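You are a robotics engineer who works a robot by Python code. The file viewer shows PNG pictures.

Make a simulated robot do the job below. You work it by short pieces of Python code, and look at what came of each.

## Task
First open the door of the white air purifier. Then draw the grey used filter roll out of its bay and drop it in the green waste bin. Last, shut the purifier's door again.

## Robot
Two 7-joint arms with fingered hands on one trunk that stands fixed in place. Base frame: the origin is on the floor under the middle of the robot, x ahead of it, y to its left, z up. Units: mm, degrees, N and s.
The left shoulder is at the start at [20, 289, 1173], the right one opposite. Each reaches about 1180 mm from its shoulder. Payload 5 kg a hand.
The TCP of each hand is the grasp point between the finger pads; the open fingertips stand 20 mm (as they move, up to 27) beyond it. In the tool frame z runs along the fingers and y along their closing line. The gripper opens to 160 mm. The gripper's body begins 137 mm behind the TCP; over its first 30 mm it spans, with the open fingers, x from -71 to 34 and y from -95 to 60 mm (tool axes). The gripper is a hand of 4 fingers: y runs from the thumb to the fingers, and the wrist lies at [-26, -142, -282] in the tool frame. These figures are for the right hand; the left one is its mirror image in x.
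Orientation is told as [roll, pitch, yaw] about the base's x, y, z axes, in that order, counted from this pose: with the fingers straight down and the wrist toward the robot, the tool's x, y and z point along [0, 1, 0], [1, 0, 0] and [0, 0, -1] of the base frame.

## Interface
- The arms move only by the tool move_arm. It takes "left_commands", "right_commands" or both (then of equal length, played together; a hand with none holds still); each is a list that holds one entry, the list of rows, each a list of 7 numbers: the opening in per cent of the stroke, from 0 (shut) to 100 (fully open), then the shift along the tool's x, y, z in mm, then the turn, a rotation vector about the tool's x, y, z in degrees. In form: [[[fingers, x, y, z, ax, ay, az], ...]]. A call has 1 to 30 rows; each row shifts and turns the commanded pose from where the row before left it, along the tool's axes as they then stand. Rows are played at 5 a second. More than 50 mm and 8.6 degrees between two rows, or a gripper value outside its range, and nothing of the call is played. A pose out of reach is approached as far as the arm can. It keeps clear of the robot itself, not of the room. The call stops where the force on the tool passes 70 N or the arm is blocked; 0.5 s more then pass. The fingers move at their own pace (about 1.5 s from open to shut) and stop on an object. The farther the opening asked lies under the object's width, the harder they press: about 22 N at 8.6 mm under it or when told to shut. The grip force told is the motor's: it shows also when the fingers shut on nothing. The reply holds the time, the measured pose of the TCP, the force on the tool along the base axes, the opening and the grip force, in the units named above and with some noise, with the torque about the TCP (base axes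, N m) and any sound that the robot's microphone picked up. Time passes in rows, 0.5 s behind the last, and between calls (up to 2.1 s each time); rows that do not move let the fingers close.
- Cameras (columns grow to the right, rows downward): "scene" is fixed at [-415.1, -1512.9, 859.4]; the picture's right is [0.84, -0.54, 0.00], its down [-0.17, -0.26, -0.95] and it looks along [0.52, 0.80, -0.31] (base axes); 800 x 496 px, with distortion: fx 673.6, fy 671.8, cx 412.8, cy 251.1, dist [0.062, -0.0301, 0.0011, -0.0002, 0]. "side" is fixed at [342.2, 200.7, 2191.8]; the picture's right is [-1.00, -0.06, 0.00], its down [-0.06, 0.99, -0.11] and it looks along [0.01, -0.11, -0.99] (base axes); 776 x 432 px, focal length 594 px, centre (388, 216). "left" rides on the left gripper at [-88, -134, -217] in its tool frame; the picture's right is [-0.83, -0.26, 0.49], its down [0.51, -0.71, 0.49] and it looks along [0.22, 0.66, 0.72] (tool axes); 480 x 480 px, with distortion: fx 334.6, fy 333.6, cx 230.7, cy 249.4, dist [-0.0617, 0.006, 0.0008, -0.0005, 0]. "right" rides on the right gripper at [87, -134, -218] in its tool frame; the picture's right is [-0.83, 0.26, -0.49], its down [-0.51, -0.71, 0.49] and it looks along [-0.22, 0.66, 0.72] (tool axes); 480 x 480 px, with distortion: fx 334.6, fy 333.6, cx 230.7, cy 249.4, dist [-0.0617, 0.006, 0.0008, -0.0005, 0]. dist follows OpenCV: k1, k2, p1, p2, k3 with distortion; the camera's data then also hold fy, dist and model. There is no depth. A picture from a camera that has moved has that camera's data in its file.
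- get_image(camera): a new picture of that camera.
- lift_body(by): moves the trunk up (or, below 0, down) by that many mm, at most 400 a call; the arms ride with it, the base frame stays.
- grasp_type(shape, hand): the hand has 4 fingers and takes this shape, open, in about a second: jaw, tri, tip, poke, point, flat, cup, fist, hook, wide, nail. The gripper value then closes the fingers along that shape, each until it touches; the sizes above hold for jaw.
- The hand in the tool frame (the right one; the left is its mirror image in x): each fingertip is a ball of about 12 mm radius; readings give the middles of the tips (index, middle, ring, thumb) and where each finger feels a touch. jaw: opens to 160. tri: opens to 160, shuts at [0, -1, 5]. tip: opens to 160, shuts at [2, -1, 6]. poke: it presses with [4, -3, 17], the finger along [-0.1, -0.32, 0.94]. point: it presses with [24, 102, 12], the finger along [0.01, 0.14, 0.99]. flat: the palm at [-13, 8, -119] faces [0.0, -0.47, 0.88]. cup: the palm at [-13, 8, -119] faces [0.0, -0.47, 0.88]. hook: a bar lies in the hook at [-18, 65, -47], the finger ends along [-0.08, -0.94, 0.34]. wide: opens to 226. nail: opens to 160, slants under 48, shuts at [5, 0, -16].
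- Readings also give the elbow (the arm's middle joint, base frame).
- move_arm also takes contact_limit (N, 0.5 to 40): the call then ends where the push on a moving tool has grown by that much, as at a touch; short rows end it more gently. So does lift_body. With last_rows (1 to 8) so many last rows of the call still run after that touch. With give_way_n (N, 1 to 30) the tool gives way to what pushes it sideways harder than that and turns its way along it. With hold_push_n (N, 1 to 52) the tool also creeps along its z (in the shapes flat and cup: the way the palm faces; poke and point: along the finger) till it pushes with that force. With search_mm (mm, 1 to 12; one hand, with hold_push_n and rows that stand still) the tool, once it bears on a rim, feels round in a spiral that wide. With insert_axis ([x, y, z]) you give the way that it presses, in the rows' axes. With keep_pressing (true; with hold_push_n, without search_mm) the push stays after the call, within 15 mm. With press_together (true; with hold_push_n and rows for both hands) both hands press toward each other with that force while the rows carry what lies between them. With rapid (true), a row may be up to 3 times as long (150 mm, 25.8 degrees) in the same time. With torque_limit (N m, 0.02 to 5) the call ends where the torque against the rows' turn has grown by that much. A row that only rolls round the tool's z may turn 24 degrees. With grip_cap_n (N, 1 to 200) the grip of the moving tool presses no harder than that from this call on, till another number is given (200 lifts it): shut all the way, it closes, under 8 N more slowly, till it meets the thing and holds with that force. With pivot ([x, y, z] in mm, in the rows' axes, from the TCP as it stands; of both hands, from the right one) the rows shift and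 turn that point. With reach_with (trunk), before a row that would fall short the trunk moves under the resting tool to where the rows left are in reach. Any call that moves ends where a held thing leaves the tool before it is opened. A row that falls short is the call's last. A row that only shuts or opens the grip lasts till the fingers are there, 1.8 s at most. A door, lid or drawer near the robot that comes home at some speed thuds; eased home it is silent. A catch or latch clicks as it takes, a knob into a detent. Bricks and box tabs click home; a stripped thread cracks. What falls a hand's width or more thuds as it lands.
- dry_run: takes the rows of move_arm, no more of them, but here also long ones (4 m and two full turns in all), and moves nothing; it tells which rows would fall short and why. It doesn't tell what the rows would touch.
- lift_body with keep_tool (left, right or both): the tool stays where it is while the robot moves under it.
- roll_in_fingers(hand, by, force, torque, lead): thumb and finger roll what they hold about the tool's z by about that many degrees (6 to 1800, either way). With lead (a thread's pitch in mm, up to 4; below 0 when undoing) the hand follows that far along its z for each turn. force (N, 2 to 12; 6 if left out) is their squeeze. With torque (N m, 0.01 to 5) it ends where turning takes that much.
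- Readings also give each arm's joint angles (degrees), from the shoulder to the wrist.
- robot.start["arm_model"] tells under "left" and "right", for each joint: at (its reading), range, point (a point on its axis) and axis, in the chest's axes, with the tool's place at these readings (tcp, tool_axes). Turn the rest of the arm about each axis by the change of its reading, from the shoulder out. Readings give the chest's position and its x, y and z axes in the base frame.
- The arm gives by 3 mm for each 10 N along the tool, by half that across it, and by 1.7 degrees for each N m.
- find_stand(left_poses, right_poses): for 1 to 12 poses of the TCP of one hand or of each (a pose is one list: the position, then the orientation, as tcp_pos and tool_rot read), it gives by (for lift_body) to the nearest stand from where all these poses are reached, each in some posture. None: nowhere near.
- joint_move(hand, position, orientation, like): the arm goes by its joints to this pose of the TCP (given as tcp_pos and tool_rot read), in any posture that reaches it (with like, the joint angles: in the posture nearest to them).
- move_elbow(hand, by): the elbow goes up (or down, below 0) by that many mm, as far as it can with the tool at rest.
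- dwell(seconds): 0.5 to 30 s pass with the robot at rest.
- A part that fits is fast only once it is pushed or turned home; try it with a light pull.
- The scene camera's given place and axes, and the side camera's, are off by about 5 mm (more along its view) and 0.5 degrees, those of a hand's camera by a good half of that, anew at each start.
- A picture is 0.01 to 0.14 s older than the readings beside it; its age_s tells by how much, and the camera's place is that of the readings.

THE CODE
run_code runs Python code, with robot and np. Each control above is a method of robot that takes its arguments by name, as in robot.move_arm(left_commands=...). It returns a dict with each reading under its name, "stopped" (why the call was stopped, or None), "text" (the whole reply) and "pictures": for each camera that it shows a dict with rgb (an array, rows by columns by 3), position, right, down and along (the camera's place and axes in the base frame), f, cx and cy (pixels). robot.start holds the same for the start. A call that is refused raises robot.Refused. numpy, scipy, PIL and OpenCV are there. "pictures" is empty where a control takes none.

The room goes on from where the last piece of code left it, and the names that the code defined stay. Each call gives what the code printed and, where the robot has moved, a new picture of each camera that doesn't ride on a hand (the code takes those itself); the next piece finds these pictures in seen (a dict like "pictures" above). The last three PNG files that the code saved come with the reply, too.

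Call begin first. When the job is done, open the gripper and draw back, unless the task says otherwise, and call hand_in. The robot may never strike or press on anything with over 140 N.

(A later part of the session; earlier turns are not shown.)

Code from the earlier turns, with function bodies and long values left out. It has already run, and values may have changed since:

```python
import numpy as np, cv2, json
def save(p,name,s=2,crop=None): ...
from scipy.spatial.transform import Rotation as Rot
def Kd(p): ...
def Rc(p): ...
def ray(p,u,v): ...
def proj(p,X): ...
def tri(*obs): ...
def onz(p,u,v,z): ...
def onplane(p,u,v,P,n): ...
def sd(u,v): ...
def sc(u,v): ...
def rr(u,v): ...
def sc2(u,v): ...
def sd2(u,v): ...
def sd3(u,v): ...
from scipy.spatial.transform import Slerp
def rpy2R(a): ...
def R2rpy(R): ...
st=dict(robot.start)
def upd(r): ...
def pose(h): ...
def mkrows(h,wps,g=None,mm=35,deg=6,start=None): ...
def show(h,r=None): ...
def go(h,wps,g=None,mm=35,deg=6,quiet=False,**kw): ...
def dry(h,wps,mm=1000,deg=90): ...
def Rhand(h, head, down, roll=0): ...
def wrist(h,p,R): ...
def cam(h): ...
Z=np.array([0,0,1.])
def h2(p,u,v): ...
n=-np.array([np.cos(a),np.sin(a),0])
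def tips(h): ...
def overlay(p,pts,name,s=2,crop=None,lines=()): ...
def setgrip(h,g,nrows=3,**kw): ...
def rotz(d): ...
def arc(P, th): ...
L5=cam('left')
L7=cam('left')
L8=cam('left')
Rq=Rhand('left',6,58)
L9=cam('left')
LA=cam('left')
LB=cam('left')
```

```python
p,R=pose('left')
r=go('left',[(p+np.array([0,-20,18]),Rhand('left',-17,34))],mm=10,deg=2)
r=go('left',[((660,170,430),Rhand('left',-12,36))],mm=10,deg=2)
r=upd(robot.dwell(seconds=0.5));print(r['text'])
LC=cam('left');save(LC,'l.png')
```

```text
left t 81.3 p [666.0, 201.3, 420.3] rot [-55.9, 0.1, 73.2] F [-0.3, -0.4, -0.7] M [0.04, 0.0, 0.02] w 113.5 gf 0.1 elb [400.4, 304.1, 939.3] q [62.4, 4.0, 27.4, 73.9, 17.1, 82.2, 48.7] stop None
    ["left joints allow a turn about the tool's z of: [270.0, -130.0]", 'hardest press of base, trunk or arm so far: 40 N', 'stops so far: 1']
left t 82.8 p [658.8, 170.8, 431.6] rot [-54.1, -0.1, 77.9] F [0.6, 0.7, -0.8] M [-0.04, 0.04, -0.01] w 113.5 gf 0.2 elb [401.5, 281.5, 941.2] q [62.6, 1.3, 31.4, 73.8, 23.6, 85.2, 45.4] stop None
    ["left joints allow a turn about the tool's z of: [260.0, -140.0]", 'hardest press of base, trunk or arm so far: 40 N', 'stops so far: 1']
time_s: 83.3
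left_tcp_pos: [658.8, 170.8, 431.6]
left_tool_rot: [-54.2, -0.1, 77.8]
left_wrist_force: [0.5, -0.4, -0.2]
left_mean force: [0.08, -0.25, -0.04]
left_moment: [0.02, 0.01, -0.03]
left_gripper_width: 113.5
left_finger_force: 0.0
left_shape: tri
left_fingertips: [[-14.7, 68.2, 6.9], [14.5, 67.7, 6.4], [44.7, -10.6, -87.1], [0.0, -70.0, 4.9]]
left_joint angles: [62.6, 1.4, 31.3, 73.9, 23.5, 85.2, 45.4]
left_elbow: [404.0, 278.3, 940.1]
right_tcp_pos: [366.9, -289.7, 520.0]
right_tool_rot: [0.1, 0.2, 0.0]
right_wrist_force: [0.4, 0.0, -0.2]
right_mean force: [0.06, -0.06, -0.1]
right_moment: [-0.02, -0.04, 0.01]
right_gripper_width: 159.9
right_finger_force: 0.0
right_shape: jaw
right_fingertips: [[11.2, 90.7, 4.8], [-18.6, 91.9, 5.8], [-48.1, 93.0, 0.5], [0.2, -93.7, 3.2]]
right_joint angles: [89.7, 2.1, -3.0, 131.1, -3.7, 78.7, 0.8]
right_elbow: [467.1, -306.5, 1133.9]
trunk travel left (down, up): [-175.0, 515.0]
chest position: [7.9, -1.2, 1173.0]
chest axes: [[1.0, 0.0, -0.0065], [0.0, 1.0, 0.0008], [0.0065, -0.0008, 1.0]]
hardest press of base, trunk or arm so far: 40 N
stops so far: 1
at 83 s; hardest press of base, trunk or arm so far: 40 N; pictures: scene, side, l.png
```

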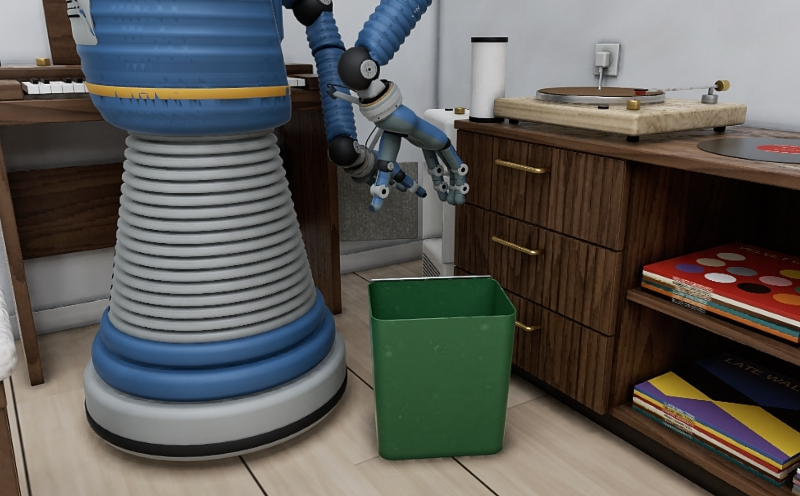

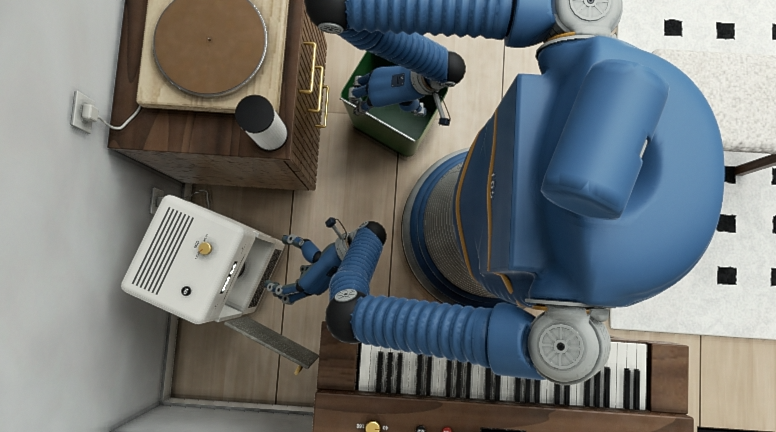

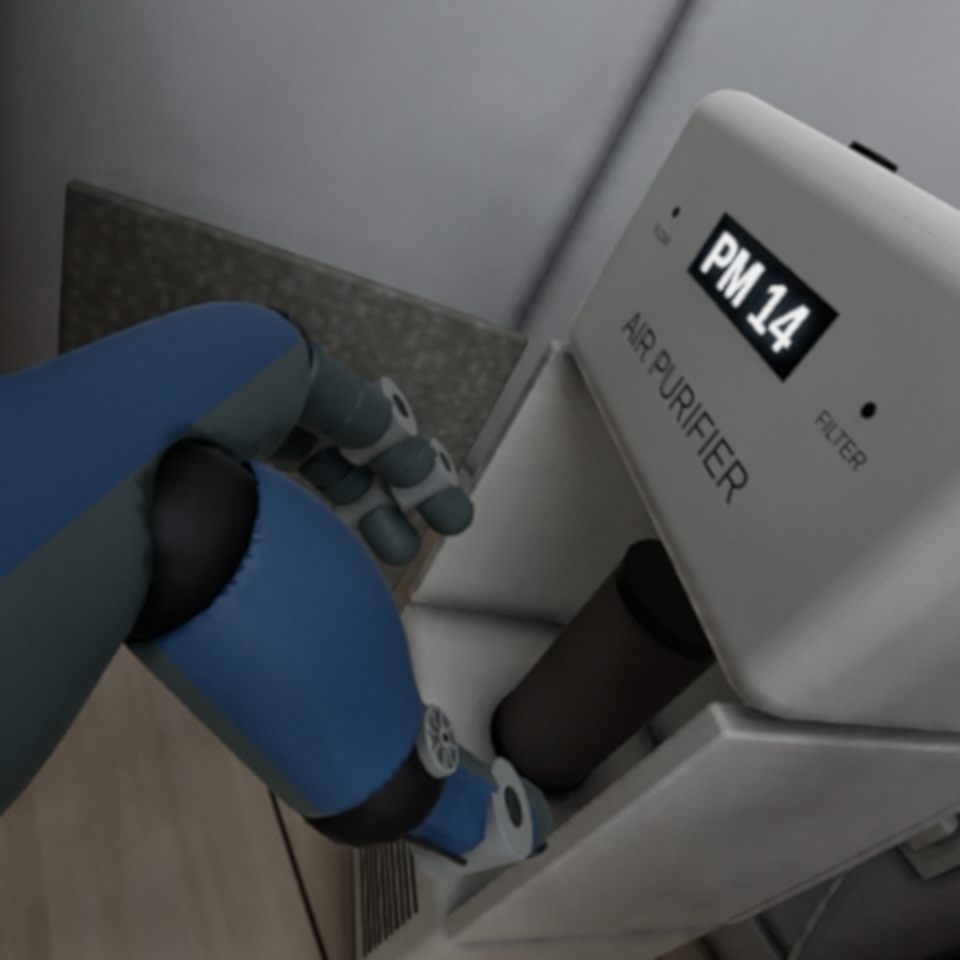

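```python
AM=robot.start['arm_model']
def fk(h,q,chest=None):
    m=AM[h];P=np.array(m['point'],float);A=np.array(m['axis'],float);tcp=np.array(m['tcp'],float);T=np.array(m['tool_axes'],float).T
    P=P.copy();A=A.copy()
    for i in range(7):
        Rj=Rot.from_rotvec(A[i]/np.linalg.norm(A[i])*np.radians(q[i]-m['at'][i])).as_matrix()
        o=P[i].copy()
        P[i+1:]=(P[i+1:]-o)@Rj.T+o;A[i+1:]=A[i+1:]@Rj.T;tcp=Rj@(tcp-o)+o;T=Rj@T
    c=np.array(st['chest position'] if chest is None else chest,float);C=np.array(st['chest axes'],float).T
    return P@C.T+c,A@C.T,C@tcp+c,C@T
def pianodist(X):
    lo=np.array([-700,311,600.]);hi=np.array([500,660,685.])
    return np.linalg.norm(np.maximum(np.maximum(lo-X,X-hi),0),axis=-1)
def cabdist(X):
    lo=np.array([620,-1500,0.]);hi=np.array([1100,-102,655.])
    return np.linalg.norm(np.maximum(np.maximum(lo-X,X-hi),0),axis=-1)
def links(h,q,chest=None):
    P,A,tcp,T=fk(h,q,chest)
    s=np.linspace(0,1,40)[:,None]
    w=P[5];e=w+(P[4]-w)/np.linalg.norm(P[4]-w)*410
    return P[1]+(P[3]-P[1])*s, w+(e-w)*s
for q in ([60.8,6.0,24.0,73.0,10.9,81.1,53.3],[59.2,4.9,24.5,69.8,11.2,81.0,53.3],[62.4,4.0,27.4,73.9,17.1,82.2,48.7],[51.8,-1.4,17.2,68.1,19.8,90.8,65.7],st['left_joint angles']):
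    P,A,tcp,T=fk('left',q);ua,fa=links('left',q);d=pianodist(fa)
    print(tcp,P[3],P[4],P[5],'min',d.min().round(),fa[d.argmin()])
print('roll top',tri(h2(L5,777,610),h2(LA,718,622),h2(LB,712,615)))
print('bay back left',tri(h2(L5,0,0),h2(L5,1,1))[0]*0)
print('bay floor front-left',tri(h2(LC,413,603),h2(L9,643,806),h2(L7,581,618)))
print('wall top left',tri(h2(LC,555,343),h2(L9,783,528),h2(LA,577,354)))
print('wall top right',tri(h2(LC,716,703),h2(LA,850,782),h2(L8,620,577)))
print('door free top',tri(h2(LC,72,182),h2(LA,14,164),(seen['side'],320,355)))
print('door hinge top',tri(h2(LC,527,340),h2(LA,549,352),h2(L9,734,527)))
save(LB,'l.png',5,(230,250,430,450))
```

```text
[658.3 225.9 415. ] [393.7 319.5 929.5] [408.5 280.3 799.6] [370.4 180.9 539.9] min 70.0 [394.7 244.2 705.2]
[663.8 219.  410. ] [387.2 310.7 919. ] [405.4 271.4 789.5] [373.9 171.4 529.1] min 75.0 [396.3 242.5 714.4]
[664.3 200.3 427.4] [401.7 302.1 940.4] [418.6 253.3 813.9] [384.4 135.6 561.4] min 107.0 [407.5 215.  731.7]
[568.  226.8 381.9] [350.3 265.8 872.4] [348.9 231.6 740.2] [276.1 152.7 480.8] min 92.0 [341.5 223.6 714. ]
[656.7 171.  436.9] [403.3 279.7 942.6] [420.5 220.7 820.6] [386.9  83.1 578.3] min 146.0 [412.1 186.2 759.8]
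roll top (array([851.2, 188.5, 398.5]), array([0.1, 0.4, 0.4]))
bay back left [0. 0. 0.]
bay floor front-left (array([811.5, 337.1, 198.2]), array([1.8, 2.4, 2.5]))
wall top left (array([812.2, 346.8, 466.5]), array([2.6, 3.3, 0.7]))
wall top right (array([725.2, 105.2, 464.9]), array([1. , 1.5, 1.9]))
door free top (array([537.6, 420.6, 478.4]), array([10.1,  5.9, 15.9]))
door hinge top (array([796.9, 353.8, 461.5]), array([1.7, 0.7, 2.3]))
at 83 s; hardest press of base, trunk or arm so far: 40 N; pictures: l.png
```

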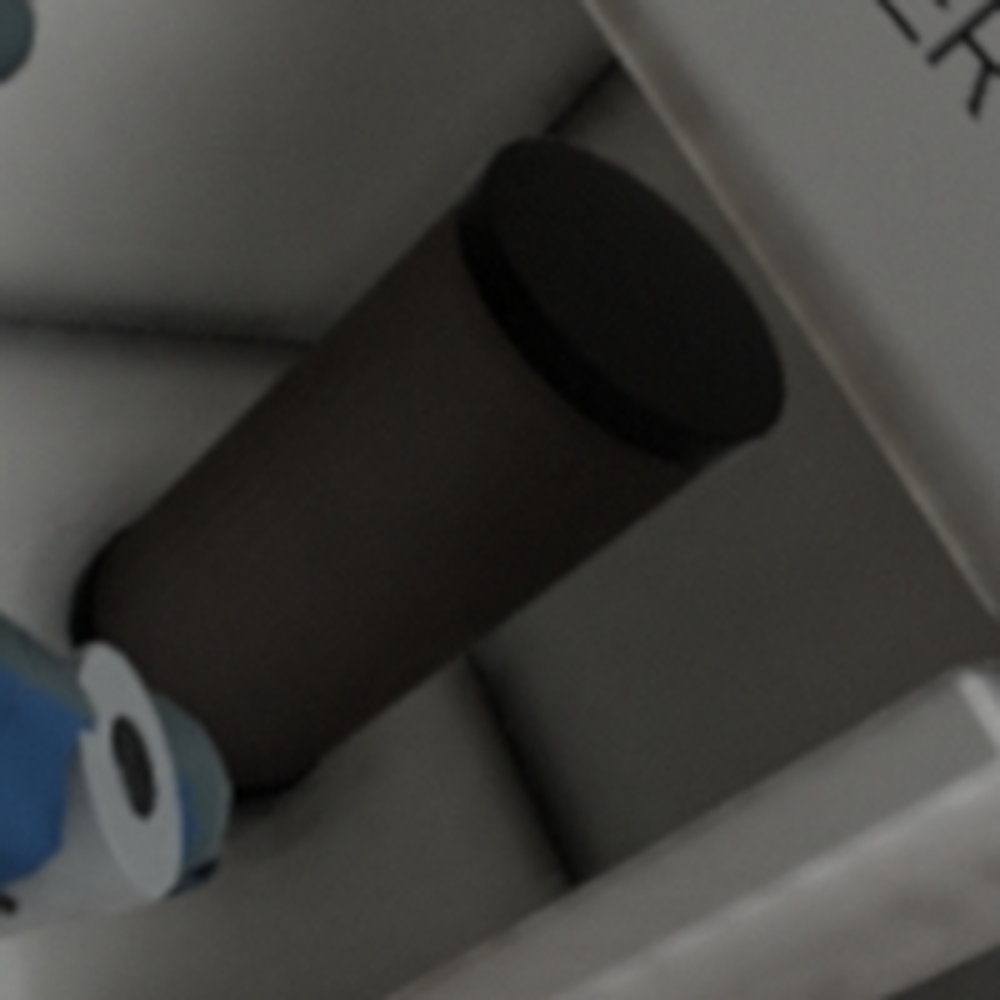

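```python
p,R=pose('right')
go('right',[((390,-400,620),R),((330,-780,720),R)],mm=30)
def cyl(c,r,z0,z1):
    a=np.linspace(0,2*np.pi,40)
    return [np.c_[c[0]+r*np.cos(a),c[1]+r*np.sin(a),np.full(40,z)] for z in (z0,z1)]
RC=np.array([851.,188.5,0])
overlay(LB,[],'l.png',4,(230,250,430,450),cyl(RC,38,198,398.5))
overlay(LC,[],'l2.png',4,(210,240,410,440),cyl(RC,38,198,398.5))
Rg=Rhand('left',-20,30)
Pg=RC-n*6+Z*312
print(robot.find_stand(left_poses=[list(Pg)+list(R2rpy(Rg))])['text'])
for hd in (-70,-90,-110,-130):
  for dn in (30,50):
    Rb=Rhand('left',hd,dn)
    print(hd,dn,wrist('left',(365,-400,450),Rb),robot.find_stand(left_poses=[[365,-400,450]+list(R2rpy(Rb))])['text'])
```

```text
right t 88.7 p [328.1, -778.2, 724.0] rot [-0.2, 0.1, 0.1] F [0.0, 0.0, -0.2] M [-0.03, 0.03, 0.02] w 160.0 gf 0.0 elb [348.4, -563.1, 1305.5] q [114.8, 34.0, -60.6, 108.2, -72.3, 72.4, 32.2] stop None
    ["right joints allow a turn about the tool's z of: [270.0, -280.0]", 'hardest press of base, trunk or arm so far: 40 N', 'stops so far: 1']
by: None
-70 30 [ 143.6 -206.9  568.5] by: -100.0
-70 50 [ 162.8 -259.5  649.3] by: None
-90 30 [ 223.  -142.8  568.5] by: -100.0
-90 50 [ 223.  -198.8  649.3] by: -100.0
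-110 30 [ 319.5 -109.7  568.5] by: -100.0
-110 50 [ 300.4 -162.4  649.3] by: -100.0
-130 30 [ 421.6 -111.7  568.5] by: -100.0
-130 50 [ 385.5 -154.6  649.3] by: -100.0
at 89 s; hardest press of base, trunk or arm so far: 40 N; pictures: scene, side, l.png, l2.png
```

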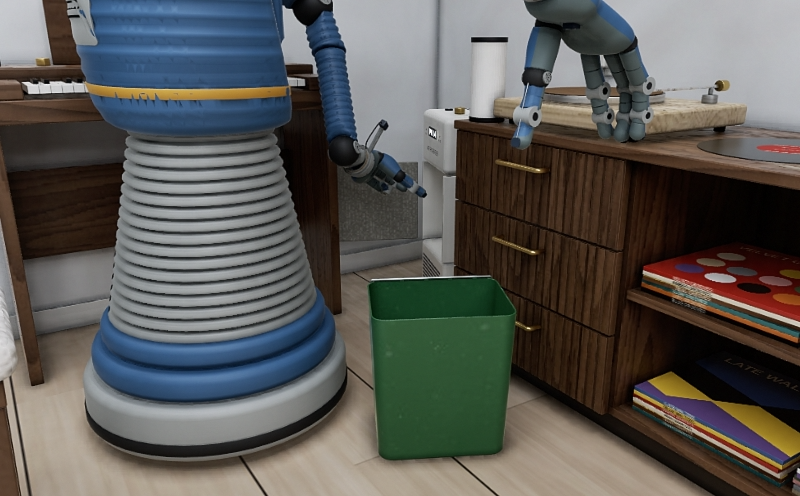

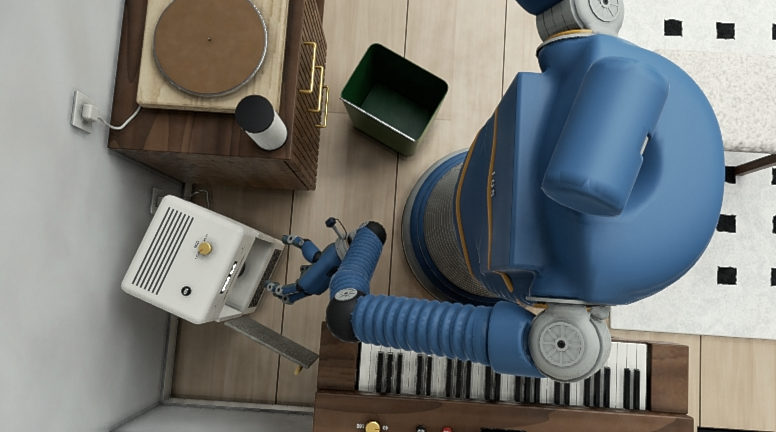

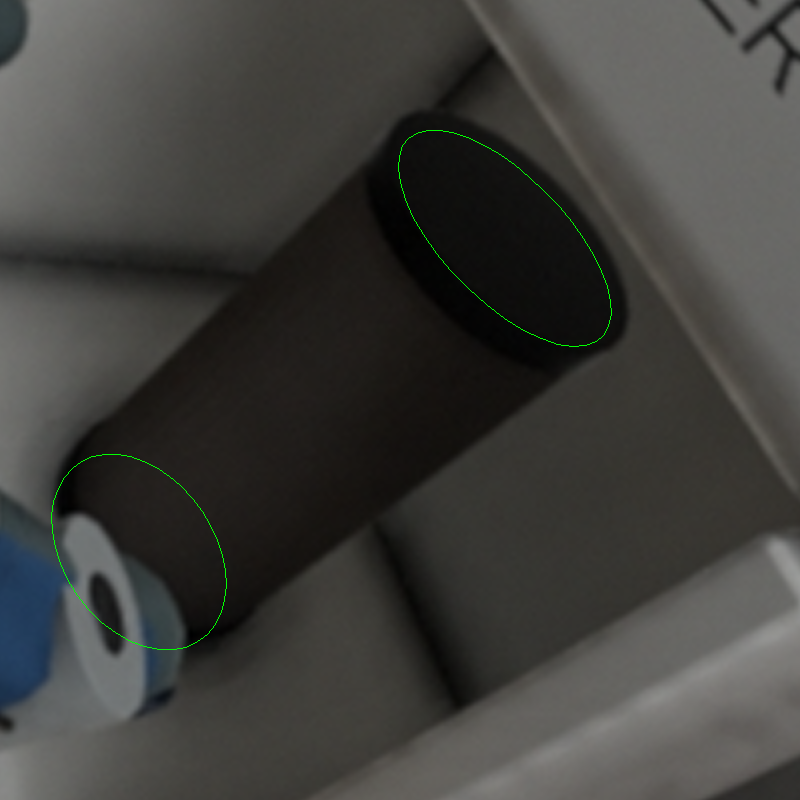

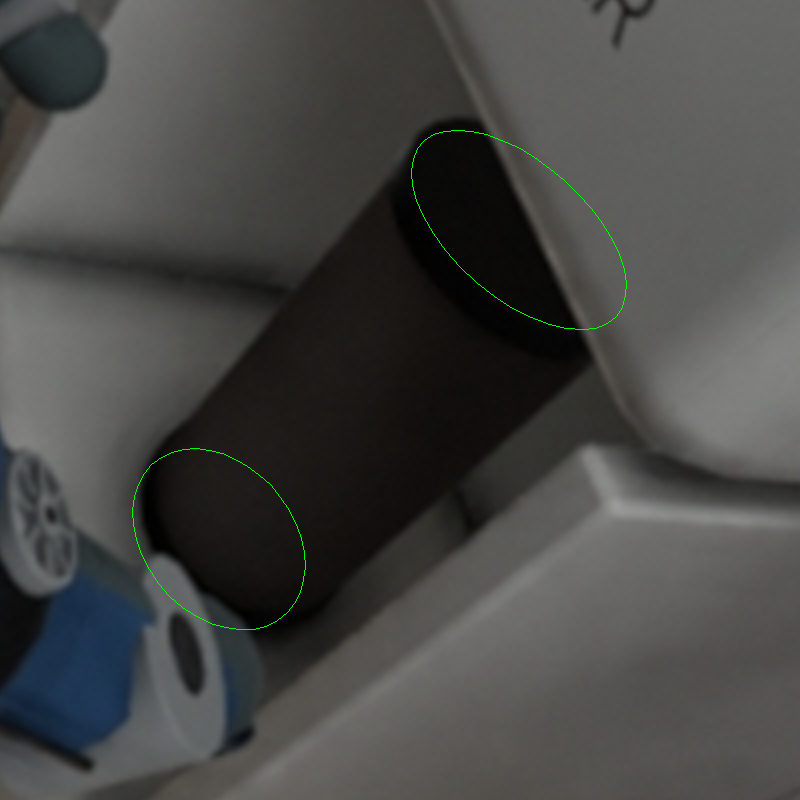

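```python
from scipy.optimize import least_squares
def b5(u,v): return (LB,230+(u+.5)/5-.5,250+(v+.5)/5-.5)
def c4(u,v): return (LC,210+(u+.5)/4-.5,240+(v+.5)/4-.5)
side_pts=[b5(400,265),b5(200,460),b5(600,540),b5(380,715),c4(350,225),c4(220,385),c4(540,412),c4(380,555),h2(L5,680,608),h2(L5,600,675),h2(L5,750,712),h2(L5,660,775),h2(L7,700,645),h2(L7,660,695)]
top_pts=[b5(530,138),b5(600,160),b5(700,238),b5(770,340),b5(783,395),c4(455,120),h2(L5,738,558),h2(L5,790,585),h2(L5,828,655)]
bot_pts=[b5(72,620),b5(255,802),c4(142,510),c4(280,628),h2(L5,541,742),h2(L5,565,790),h2(L5,605,808),h2(L7,632,745)]
def res(x):
    c=x[:2];r=x[2];out=[]
    for o in side_pts:
        a,d=ray(*o);d2=d[:2]/np.linalg.norm(d[:2]);v=c-a[:2];out.append(abs(v[0]*d2[1]-v[1]*d2[0])-(r-1.5))
    for o in top_pts: out.append((np.linalg.norm(onz(*o,x[3])[:2]-c)-r)*.6)
    for o in bot_pts: out.append((np.linalg.norm(onz(*o,x[4])[:2]-c)-r)*.6)
    return out
s=least_squares(res,[851,188,43,398,200]);print(s.x,s.fun)
RC=np.array([*s.x[:2],0])
overlay(L5,[],'l.png',4,(240,250,440,450),[*cyl(RC,s.x[2],s.x[4],s.x[3])])
for dn,z in ((25,315),(30,312),(30,330),(35,325)):
    Rg=Rhand('left',-20,dn);Pg=RC-n*6+Z*z
    print(dn,z,wrist('left',Pg,Rg));dry('left',[(Pg,Rg)])
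```

```text
[857.9 189.1  42.2 398.8 201.5] [ 1.2  1.8 -1.9  0.   0.3 -0.9  2.2  2.8 -1.1 -1.4 -0.9  0.6  1.3 -0.6
  0.9 -0.8 -2.1 -1.7 -0.9 -0.9 -0.9  3.4 -1.6  0.2 -0.8 -0.6  0.2 -0.
  0.4 -0.6  0.3]
25 315 [564.4 144.7 410.6]
left hand would fall short: row 1 (row 1: the arm is stretched; short by 90.0 mm and 5.0 degrees; the last pose is in reach with the trunk moved by -150.0 mm; with reach_with the robot looks for a place from which the rows are in reach)
left fingertips at the last pose, as now bent (base frame): [[899.0, 246.0, 324.0], [886.0, 251.0, 297.0], [768.0, 210.0, 310.0], [844.0, 119.0, 312.0]]
30 312 [573.2 141.5 430.5]
left hand would fall short: row 1 (row 1: the arm is stretched; short by 84.0 mm and 3.0 degrees; the last pose is in reach with the trunk moved by -100.0 mm; with reach_with the robot looks for a place from which the rows are in reach)
left fingertips at the last pose, as now bent (base frame): [[900.0, 246.0, 320.0], [885.0, 251.0, 295.0], [768.0, 210.0, 315.0], [844.0, 119.0, 308.0]]
30 330 [573.2 141.5 448.5]
left hand would fall short: row 1 (row 1: the arm is stretched; short by 70.0 mm and 3.0 degrees; the last pose is in reach with the trunk moved by -100.0 mm; with reach_with the robot looks for a place from which the rows are in reach)
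left fingertips at the last pose, as now bent (base frame): [[900.0, 246.0, 338.0], [885.0, 251.0, 313.0], [768.0, 210.0, 333.0], [844.0, 119.0, 326.0]]
35 325 [583.9 137.6 465.5]
left hand would fall short: row 1 (row 1: the arm is stretched; short by 66.0 mm and 3.0 degrees; the last pose is in reach with the trunk moved by -100.0 mm; with reach_with the robot looks for a place from which the rows are in reach)
left fingertips at the last pose, as now bent (base frame): [[901.0, 246.0, 332.0], [884.0, 252.0, 308.0], [769.0, 209.0, 337.0], [844.0, 119.0, 321.0]]
at 89 s; hardest press of base, trunk or arm so far: 40 N; pictures: scene, side, l.png
```

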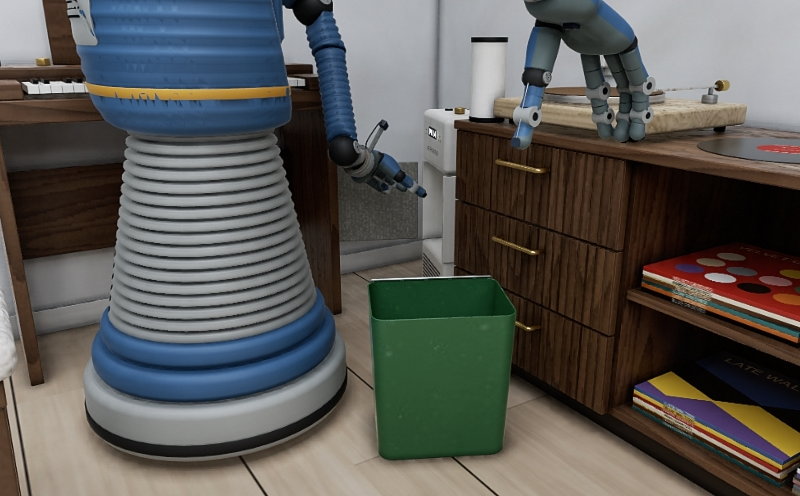

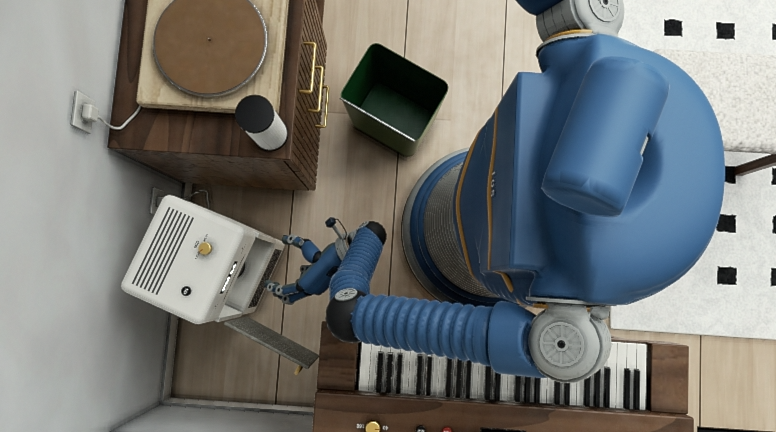

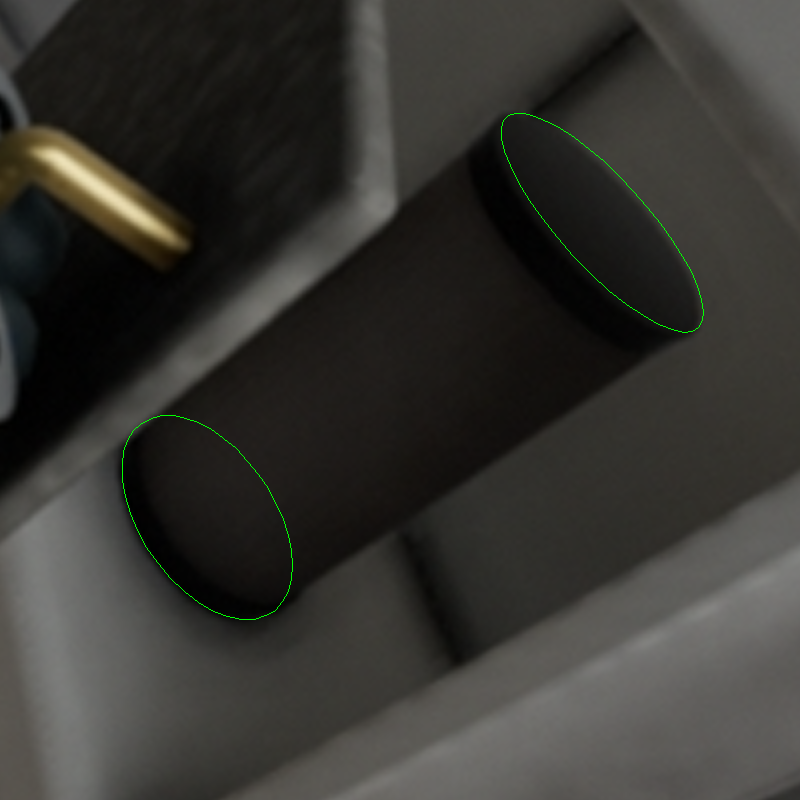

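```python
def clear(h='left'):
    ua,fa=links(h,st[h+'_joint angles'])
    c=(pianodist(ua).min().round(),pianodist(fa).min().round(),cabdist(ua).min().round(),cabdist(fa).min().round())
    return tuple(float(x) for x in c)
print(clear())
r=upd(robot.move_elbow(hand='left',by=-20));show('left',r);print(clear())
```

```text
(260.0, 147.0, 524.0, 298.0)
left t 89.7 p [659.2, 170.3, 431.5] rot [-54.1, 0.0, 77.9] F [0.1, -0.2, 0.1] M [0.02, 0.0, -0.02] w 113.5 gf 0.0 elb [390.8, 314.6, 920.9] q [59.1, 6.1, 39.9, 73.7, 16.1, 87.0, 39.4] stop None
    ['hardest press of base, trunk or arm so far: 40 N', 'stops so far: 1']
(239.0, 126.0, 543.0, 296.0)
at 90 s; hardest press of base, trunk or arm so far: 40 N; pictures: scene, side
```

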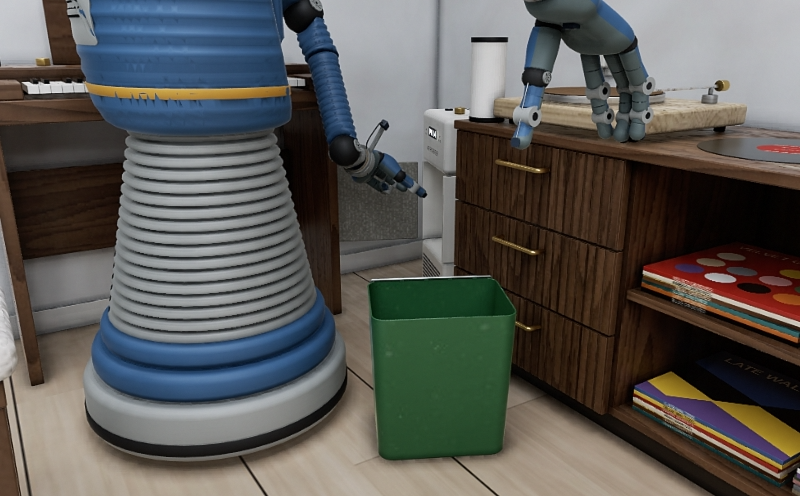

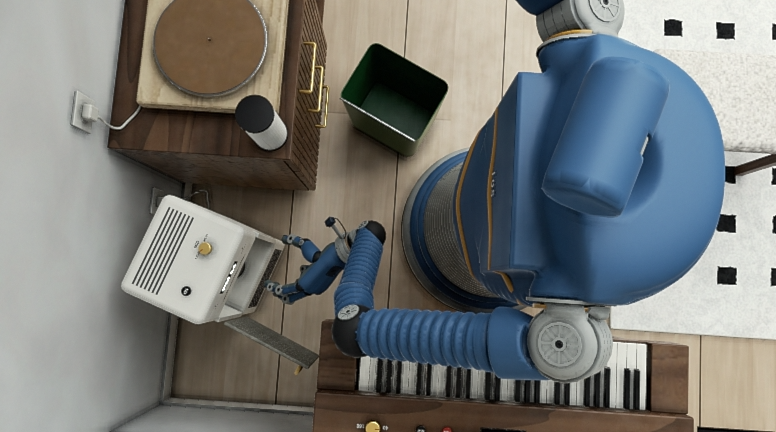

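```python
r=upd(robot.move_elbow(hand='left',by=35));show('left',r);print(clear())
r=upd(robot.move_elbow(hand='left',by=15));show('left',r);print(clear())
```

```text
left t 90.9 p [659.0, 170.8, 431.3] rot [-54.4, 0.2, 77.6] F [-0.1, -0.3, 0.3] M [0.02, 0.0, -0.01] w 113.6 gf 0.0 elb [408.5, 259.5, 951.4] q [64.4, -2.0, 25.4, 73.9, 28.1, 83.0, 49.9] stop None
    ['hardest press of base, trunk or arm so far: 40 N', 'stops so far: 1']
(276.0, 160.0, 511.0, 300.0)
left t 91.8 p [659.0, 170.7, 431.5] rot [-54.2, 0.1, 77.8] F [-0.8, -1.2, 0.3] M [0.0, 0.01, 0.0] w 113.6 gf 0.0 elb [411.7, 230.1, 960.8] q [66.0, -6.2, 19.3, 73.6, 33.7, 80.4, 53.9] stop None
    ['hardest press of base, trunk or arm so far: 40 N', 'stops so far: 1']
(294.0, 177.0, 497.0, 298.0)
at 92 s; hardest press of base, trunk or arm so far: 40 N; pictures: scene, side
```

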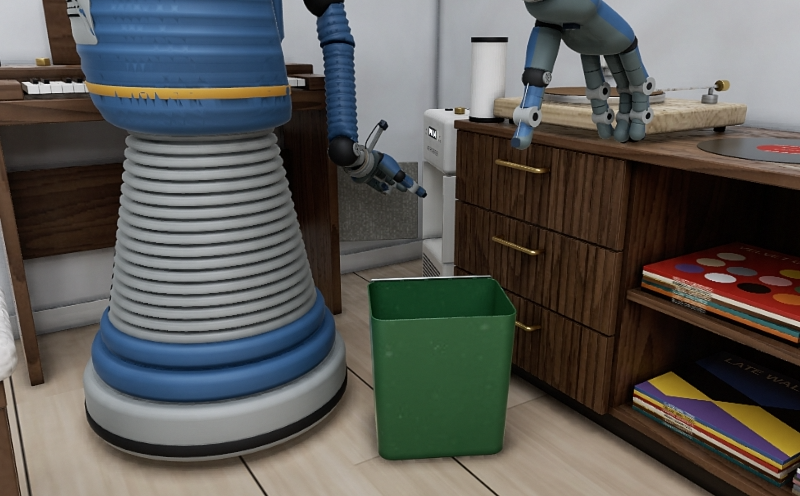

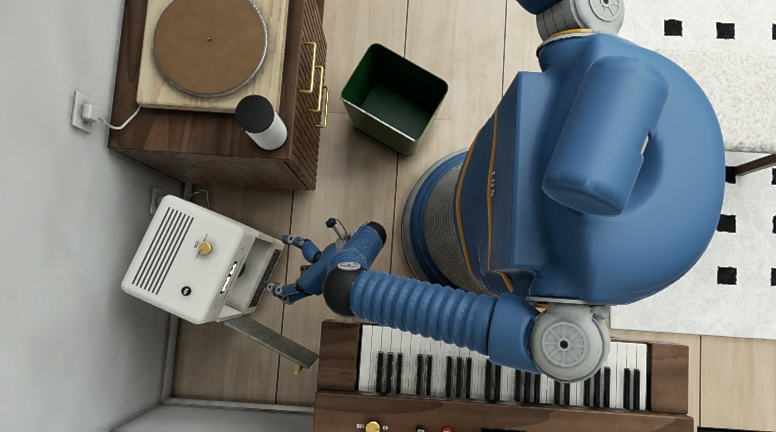

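```python
def ik(h,p,R,q0,chest=None,it=30):
    q=np.array(q0,float)
    for _ in range(it):
        P,A,tcp,T=fk(h,q,chest)
        e=np.r_[(np.array(p)-tcp),Rot.from_matrix(R@T.T).as_rotvec()*300]
        if np.linalg.norm(e)<.3: break
        J=np.array([np.r_[np.cross(A[i],tcp-P[i]),A[i]*300] for i in range(7)]).T
        dq=J.T@np.linalg.solve(J@J.T+25*np.eye(6),e)
        q+=np.degrees(dq)*min(1,.2/np.abs(dq).max())
    return q,np.linalg.norm(e)
def predict(h,wps,dz=0,q=None,start=None):
    q=np.array(st[h+'_joint angles']) if q is None else q
    chest=np.array(st['chest position'])+Z*dz
    p,R=start or pose(h); p=p+(Z*dz if start is None else 0)
    for P_,Q in wps:
        sl=Slerp([0,1],Rot.from_matrix([R,Q]));mn=np.full(4,1e9)
        for s in np.linspace(0,1,8)[1:]:
            q,e=ik(h,p+(np.array(P_)-p)*s,sl(s).as_matrix(),q,chest)
            ua,fa=links(h,q,chest)
            mn=np.minimum(mn,[pianodist(ua).min(),pianodist(fa).min(),cabdist(ua).min(),cabdist(fa).min()])
        Pj=fk(h,q,chest)[0]
        print(np.array(P_),'err %.1f'%e,'clear',mn.round(),'elb',Pj[3].round(),'wr',Pj[5].round(),'q',q.round())
        p=np.array(P_,float);R=Q
    return q
Rg=Rhand('left',-19,29);Pg=RC-n*5+Z*315
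for dz in (-110,-135):
    print(dz)
    predict('left',[((700,185,330),Rhand('left',-12,32)),((750,205,320),Rhand('left',-15,30)),(Pg,Rg),((760,195,330),Rhand('left',-15,29)),((680,170,330),Rhand('left',-10,29))],dz)
```

```text
-110
[700 185 330] err 0.0 clear [183. 127. 437. 281.] elb [408. 231. 849.] wr [423.  98. 457.] q [65. -5. 19. 68. 32. 77. 54.]
[750 205 320] err 0.1 clear [163. 104. 441. 281.] elb [400. 242. 833.] wr [465. 134. 438.] q [63. -4. 16. 59. 28. 70. 54.]
[862.6 187.3 315. ] err 0.1 clear [123. 104. 436. 244.] elb [348. 221. 768.] wr [571. 137. 429.] q [52. -7. 16. 24. 29. 49. 42.]
[760 195 330] err 0.0 clear [133. 106. 436. 246.] elb [401. 237. 836.] wr [473. 125. 444.] q [63. -5. 16. 58. 28. 70. 54.]
[680 170 330] err 0.2 clear [170. 116. 428. 270.] elb [396. 217. 833.] wr [400.  75. 444.] q [63. -7. 19. 66. 33. 82. 56.]
-135
[700 185 330] err 0.0 clear [170. 125. 427. 281.] elb [421. 234. 848.] wr [423.  98. 457.] q [69. -5. 19. 73. 32. 79. 55.]
[750 205 320] err 0.1 clear [162. 101. 437. 281.] elb [415. 247. 834.] wr [465. 134. 438.] q [67. -4. 17. 65. 28. 72. 55.]
[862.6 187.3 315. ] err 0.0 clear [129. 101. 429. 244.] elb [384. 231. 786.] wr [571. 137. 429.] q [59. -6. 16. 37. 28. 54. 45.]
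[760 195 330] err 0.0 clear [137. 102. 430. 246.] elb [416. 241. 837.] wr [473. 125. 444.] q [67. -4. 17. 64. 28. 73. 54.]
[680 170 330] err 0.2 clear [169. 113. 424. 270.] elb [410. 221. 831.] wr [400.  75. 444.] q [66. -7. 20. 72. 33. 84. 57.]
at 92 s; hardest press of base, trunk or arm so far: 40 N; pictures: none, as the robot has not moved
```

```python
def safe(h,wps,seg=40,lim=92,**kw):
    # short calls, with the links' clearance and any leaning checked after each
    for P_,Q in wps:
        p,R=pose(h);P_=np.array(P_,float)
        k=max(1,int(np.ceil(max(np.linalg.norm(P_-p)/seg,np.degrees(Rot.from_matrix(R.T@Q).magnitude())/(seg/4)))))
        sl=Slerp([0,1],Rot.from_matrix([R,Q]))
        for s in np.linspace(0,1,k+1)[1:]:
            tp=p+(P_-p)*s
            r=go(h,[(tp,sl(s).as_matrix())],quiet=True,**kw)
            c=clear(h);err=np.linalg.norm(pose(h)[0]-tp)
            if r['stopped'] or 'leant' in r['text'] or min(c)<lim or err>10:
                print('ABORT',c,err);show(h,r);return False
        show(h,r);print('   clear',c)
    return True
r=upd(robot.grasp_type(shape='jaw',hand='left'))
setgrip('left',78)
for d in (-65,-60):
    r=upd(robot.lift_body(by=d));show('left',r);print(clear())
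    if r['stopped'] or 'leant' in r['text']: break
else:
    safe('left',[((700,185,325),Rhand('left',-12,31))],mm=10,deg=2)
LD=cam('left');overlay(LD,[],'l.png',2,None,cyl(RC,42,201,399))
```

```text
left t 94.5 p [659.3, 170.7, 431.4] rot [-54.3, 0.1, 77.8] F [0.1, 0.4, 0.0] M [0.02, 0.01, 0.01] w 124.7 gf 0.0 elb [415.6, 228.7, 965.4] q [66.0, -6.2, 19.3, 73.5, 33.9, 80.4, 53.7] stop None
    ["left joints allow a turn about the tool's z of: [260.0, -360.0]", 'hardest press of base, trunk or arm so far: 40 N', 'stops so far: 1']
left t 96.1 p [660.5, 172.1, 365.0] rot [-54.3, 0.1, 77.8] F [0.1, 0.1, 0.2] M [0.0, -0.01, 0.02] w 124.7 gf 0.0 elb [411.5, 226.6, 901.1] q [66.2, -6.3, 19.1, 73.6, 34.1, 80.3, 53.9] stop None
    ['hardest press of base, trunk or arm so far: 40 N', 'stops so far: 1']
(233.0, 154.0, 459.0, 297.0)
left t 97.6 p [659.8, 172.6, 305.2] rot [-54.3, 0.1, 77.8] F [-0.4, -0.9, -0.5] M [0.0, -0.02, -0.03] w 124.7 gf 0.1 elb [414.4, 226.6, 842.3] q [66.3, -6.4, 19.1, 73.8, 34.2, 80.3, 53.9] stop None
    ['hardest press of base, trunk or arm so far: 40 N', 'stops so far: 1']
(179.0, 135.0, 429.0, 298.0)
left t 99.6 p [698.2, 186.8, 321.8] rot [-58.9, -0.2, 78.1] F [0.1, -0.2, 0.3] M [-0.05, -0.04, -0.02] w 124.7 gf 0.1 elb [411.8, 234.2, 840.3] q [66.4, -5.5, 18.3, 70.4, 32.0, 79.8, 55.8] stop None
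    ["left joints allow a turn about the tool's z of: [270.0, -360.0]", 'hardest press of base, trunk or arm so far: 40 N', 'stops so far: 1']
   clear (176.0, 125.0, 434.0, 287.0)
at 100 s; hardest press of base, trunk or arm so far: 40 N; pictures: scene, side, l.png
```

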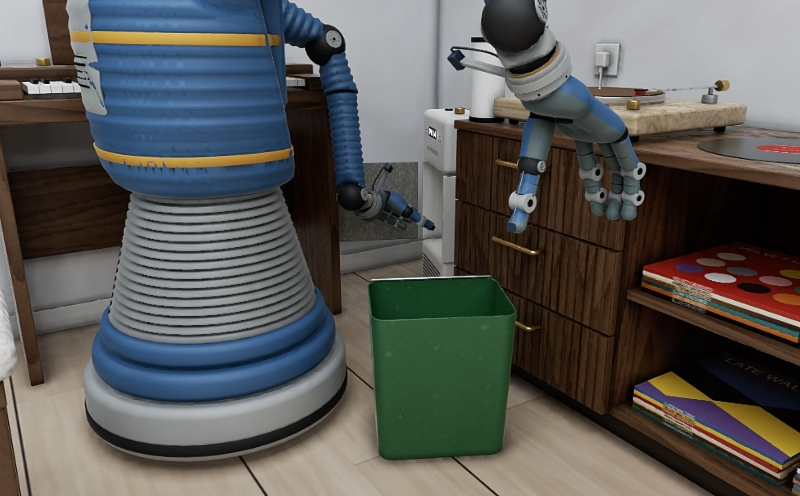

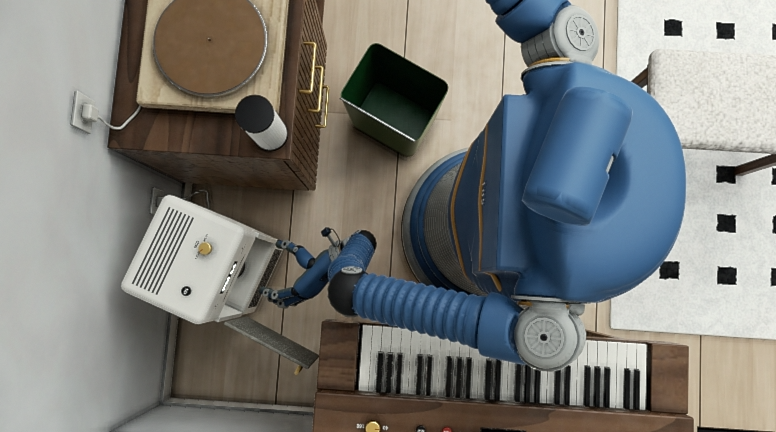

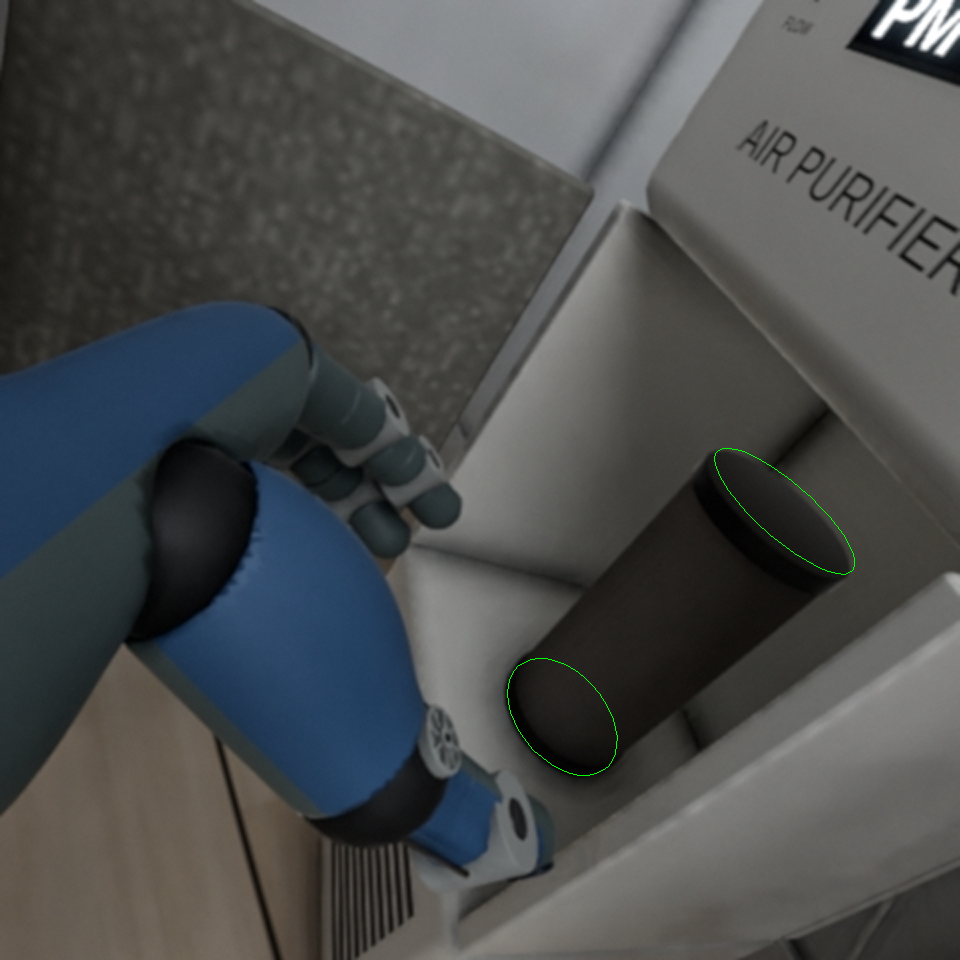

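```python
ok=safe('left',[((740,215,318),Rhand('left',-13,30)),((800,208,316),Rhand('left',-17,29))],mm=5,deg=2,contact_limit=5)
LE=cam('left');overlay(LE,[],'l.png',2,None,cyl(RC,42,201,399));print(tips('left'))
```

```text
left t 103.0 p [741.2, 213.7, 316.3] rot [-59.9, 0.2, 77.0] F [0.0, 0.7, 0.5] M [0.0, 0.03, -0.01] w 124.7 gf 0.1 elb [410.9, 250.1, 833.2] q [65.7, -3.5, 16.9, 64.5, 29.4, 74.1, 55.3] stop None
    ["left joints allow a turn about the tool's z of: [270.0, -290.0]", 'hardest press of base, trunk or arm so far: 40 N', 'stops so far: 1']
   clear (164.0, 102.0, 445.0, 287.0)
left t 106.4 p [800.3, 209.7, 314.2] rot [-60.7, 0.3, 73.4] F [-0.4, -0.4, -0.6] M [0.01, 0.0, 0.01] w 124.7 gf 0.0 elb [406.1, 250.6, 821.1] q [63.9, -3.7, 15.8, 54.3, 26.9, 65.6, 52.4] stop None
    ["left joints allow a turn about the tool's z of: [70.0, -100.0]", 'hardest press of base, trunk or arm so far: 40 N', 'stops so far: 1']
   clear (153.0, 97.0, 444.0, 272.0)
[[830.6 278.3 319.8]
 [816.4 283.  293.6]
 [799.2 289.6 271.8]
 [782.8 135.7 312.3]]
at 106 s; hardest press of base, trunk or arm so far: 40 N; pictures: scene, side, l.png
```

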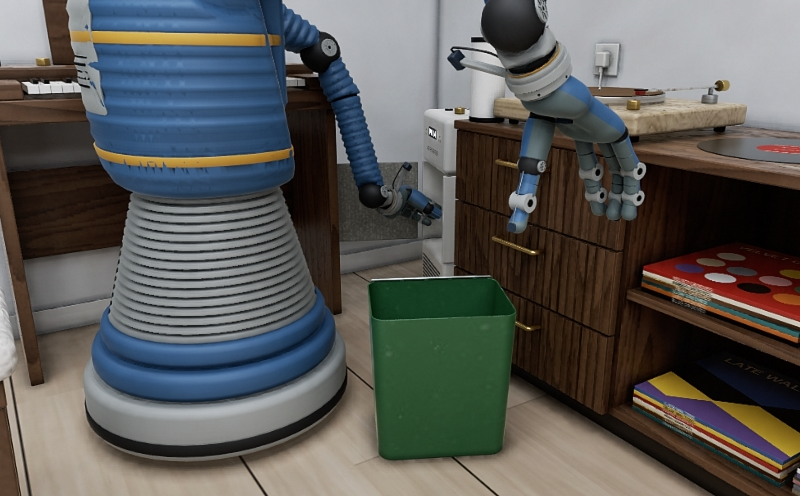

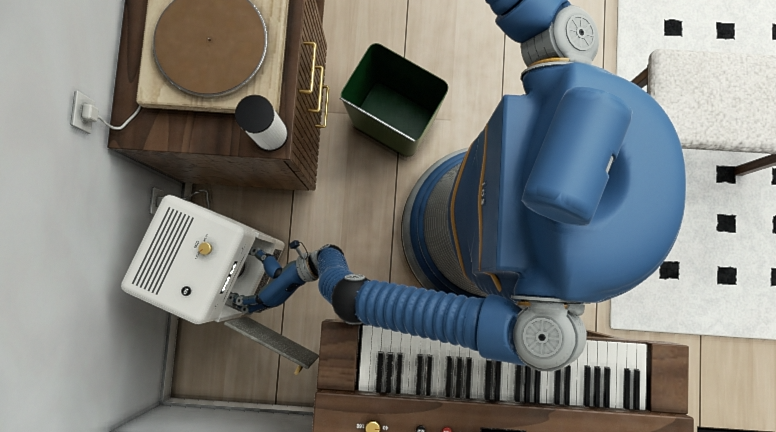

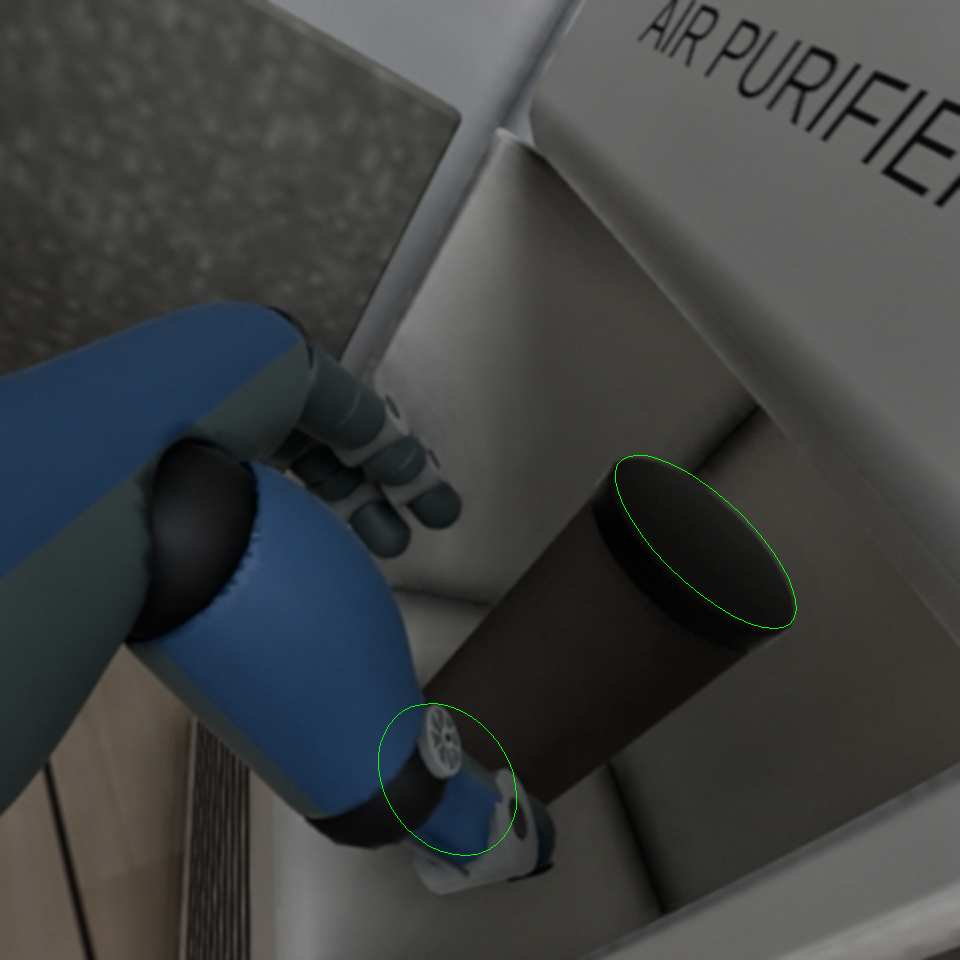

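```python
Rg=Rhand('left',-18,28);Pg=RC-n*7+Z*316
ok=safe('left',[(Pg,Rg)],mm=5,deg=2,contact_limit=4,lim=88)
print(tips('left'))
LE=cam('left');overlay(LE,[],'l.png',2,None,cyl(RC,42,201,399))
if ok:
    setgrip('left',62)
    r=setgrip('left',54,grip_cap_n=15)
    print(tips('left'))
    LF=cam('left');overlay(LF,[],'l2.png',2,None,cyl(RC,42,201,399))
```

```text
left t 110.5 p [863.5, 186.2, 316.6] rot [-61.9, 0.1, 72.1] F [-0.4, -0.4, 0.0] M [0.01, 0.06, 0.04] w 124.7 gf 0.0 elb [379.8, 229.8, 785.4] q [58.1, -6.2, 16.6, 35.3, 28.6, 55.4, 45.1] stop None
    ["left joints allow a turn about the tool's z of: [20.0, -150.0]", 'hardest press of base, trunk or arm so far: 40 N', 'stops so far: 1']
   clear (133.0, 107.0, 430.0, 238.0)
[[895.2 254.2 322.6]
 [881.7 259.1 296.2]
 [865.1 266.  274. ]
 [844.3 112.6 314.5]]
left t 111.9 p [863.4, 186.3, 316.5] rot [-61.9, 0.1, 72.2] F [0.5, -0.4, 0.2] M [0.03, 0.01, -0.03] w 98.7 gf 0.0 elb [379.8, 229.8, 785.4] q [58.1, -6.2, 16.6, 35.3, 28.6, 55.4, 45.1] stop None
    ["left joints allow a turn about the tool's z of: [20.0, -150.0]", 'hardest press of base, trunk or arm so far: 40 N', 'stops so far: 1']
left t 113.7 p [863.8, 186.7, 316.4] rot [-61.9, 0.1, 72.2] F [0.9, 0.3, 0.5] M [0.05, -0.02, -0.02] w 87.6 gf 0.1 elb [377.0, 231.8, 787.1] q [58.0, -6.2, 16.6, 35.1, 28.6, 55.3, 45.0] stop None
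    ['left_touch: [-, [18.8, 44.0, 7.6], -, [0.4, -44.9, 2.6]]', "left joints allow a turn about the tool's z of: [20.0, -150.0]", 'hardest press of base, trunk or arm so far: 40 N', 'stops so far: 1']
[[890.9 236.5 322.6]
 [877.8 239.2 296.6]
 [859.  246.7 273.8]
 [850.2 129.5 314.1]]
at 114 s; hardest press of base, trunk or arm so far: 40 N; pictures: scene, side, l.png, l2.png
```

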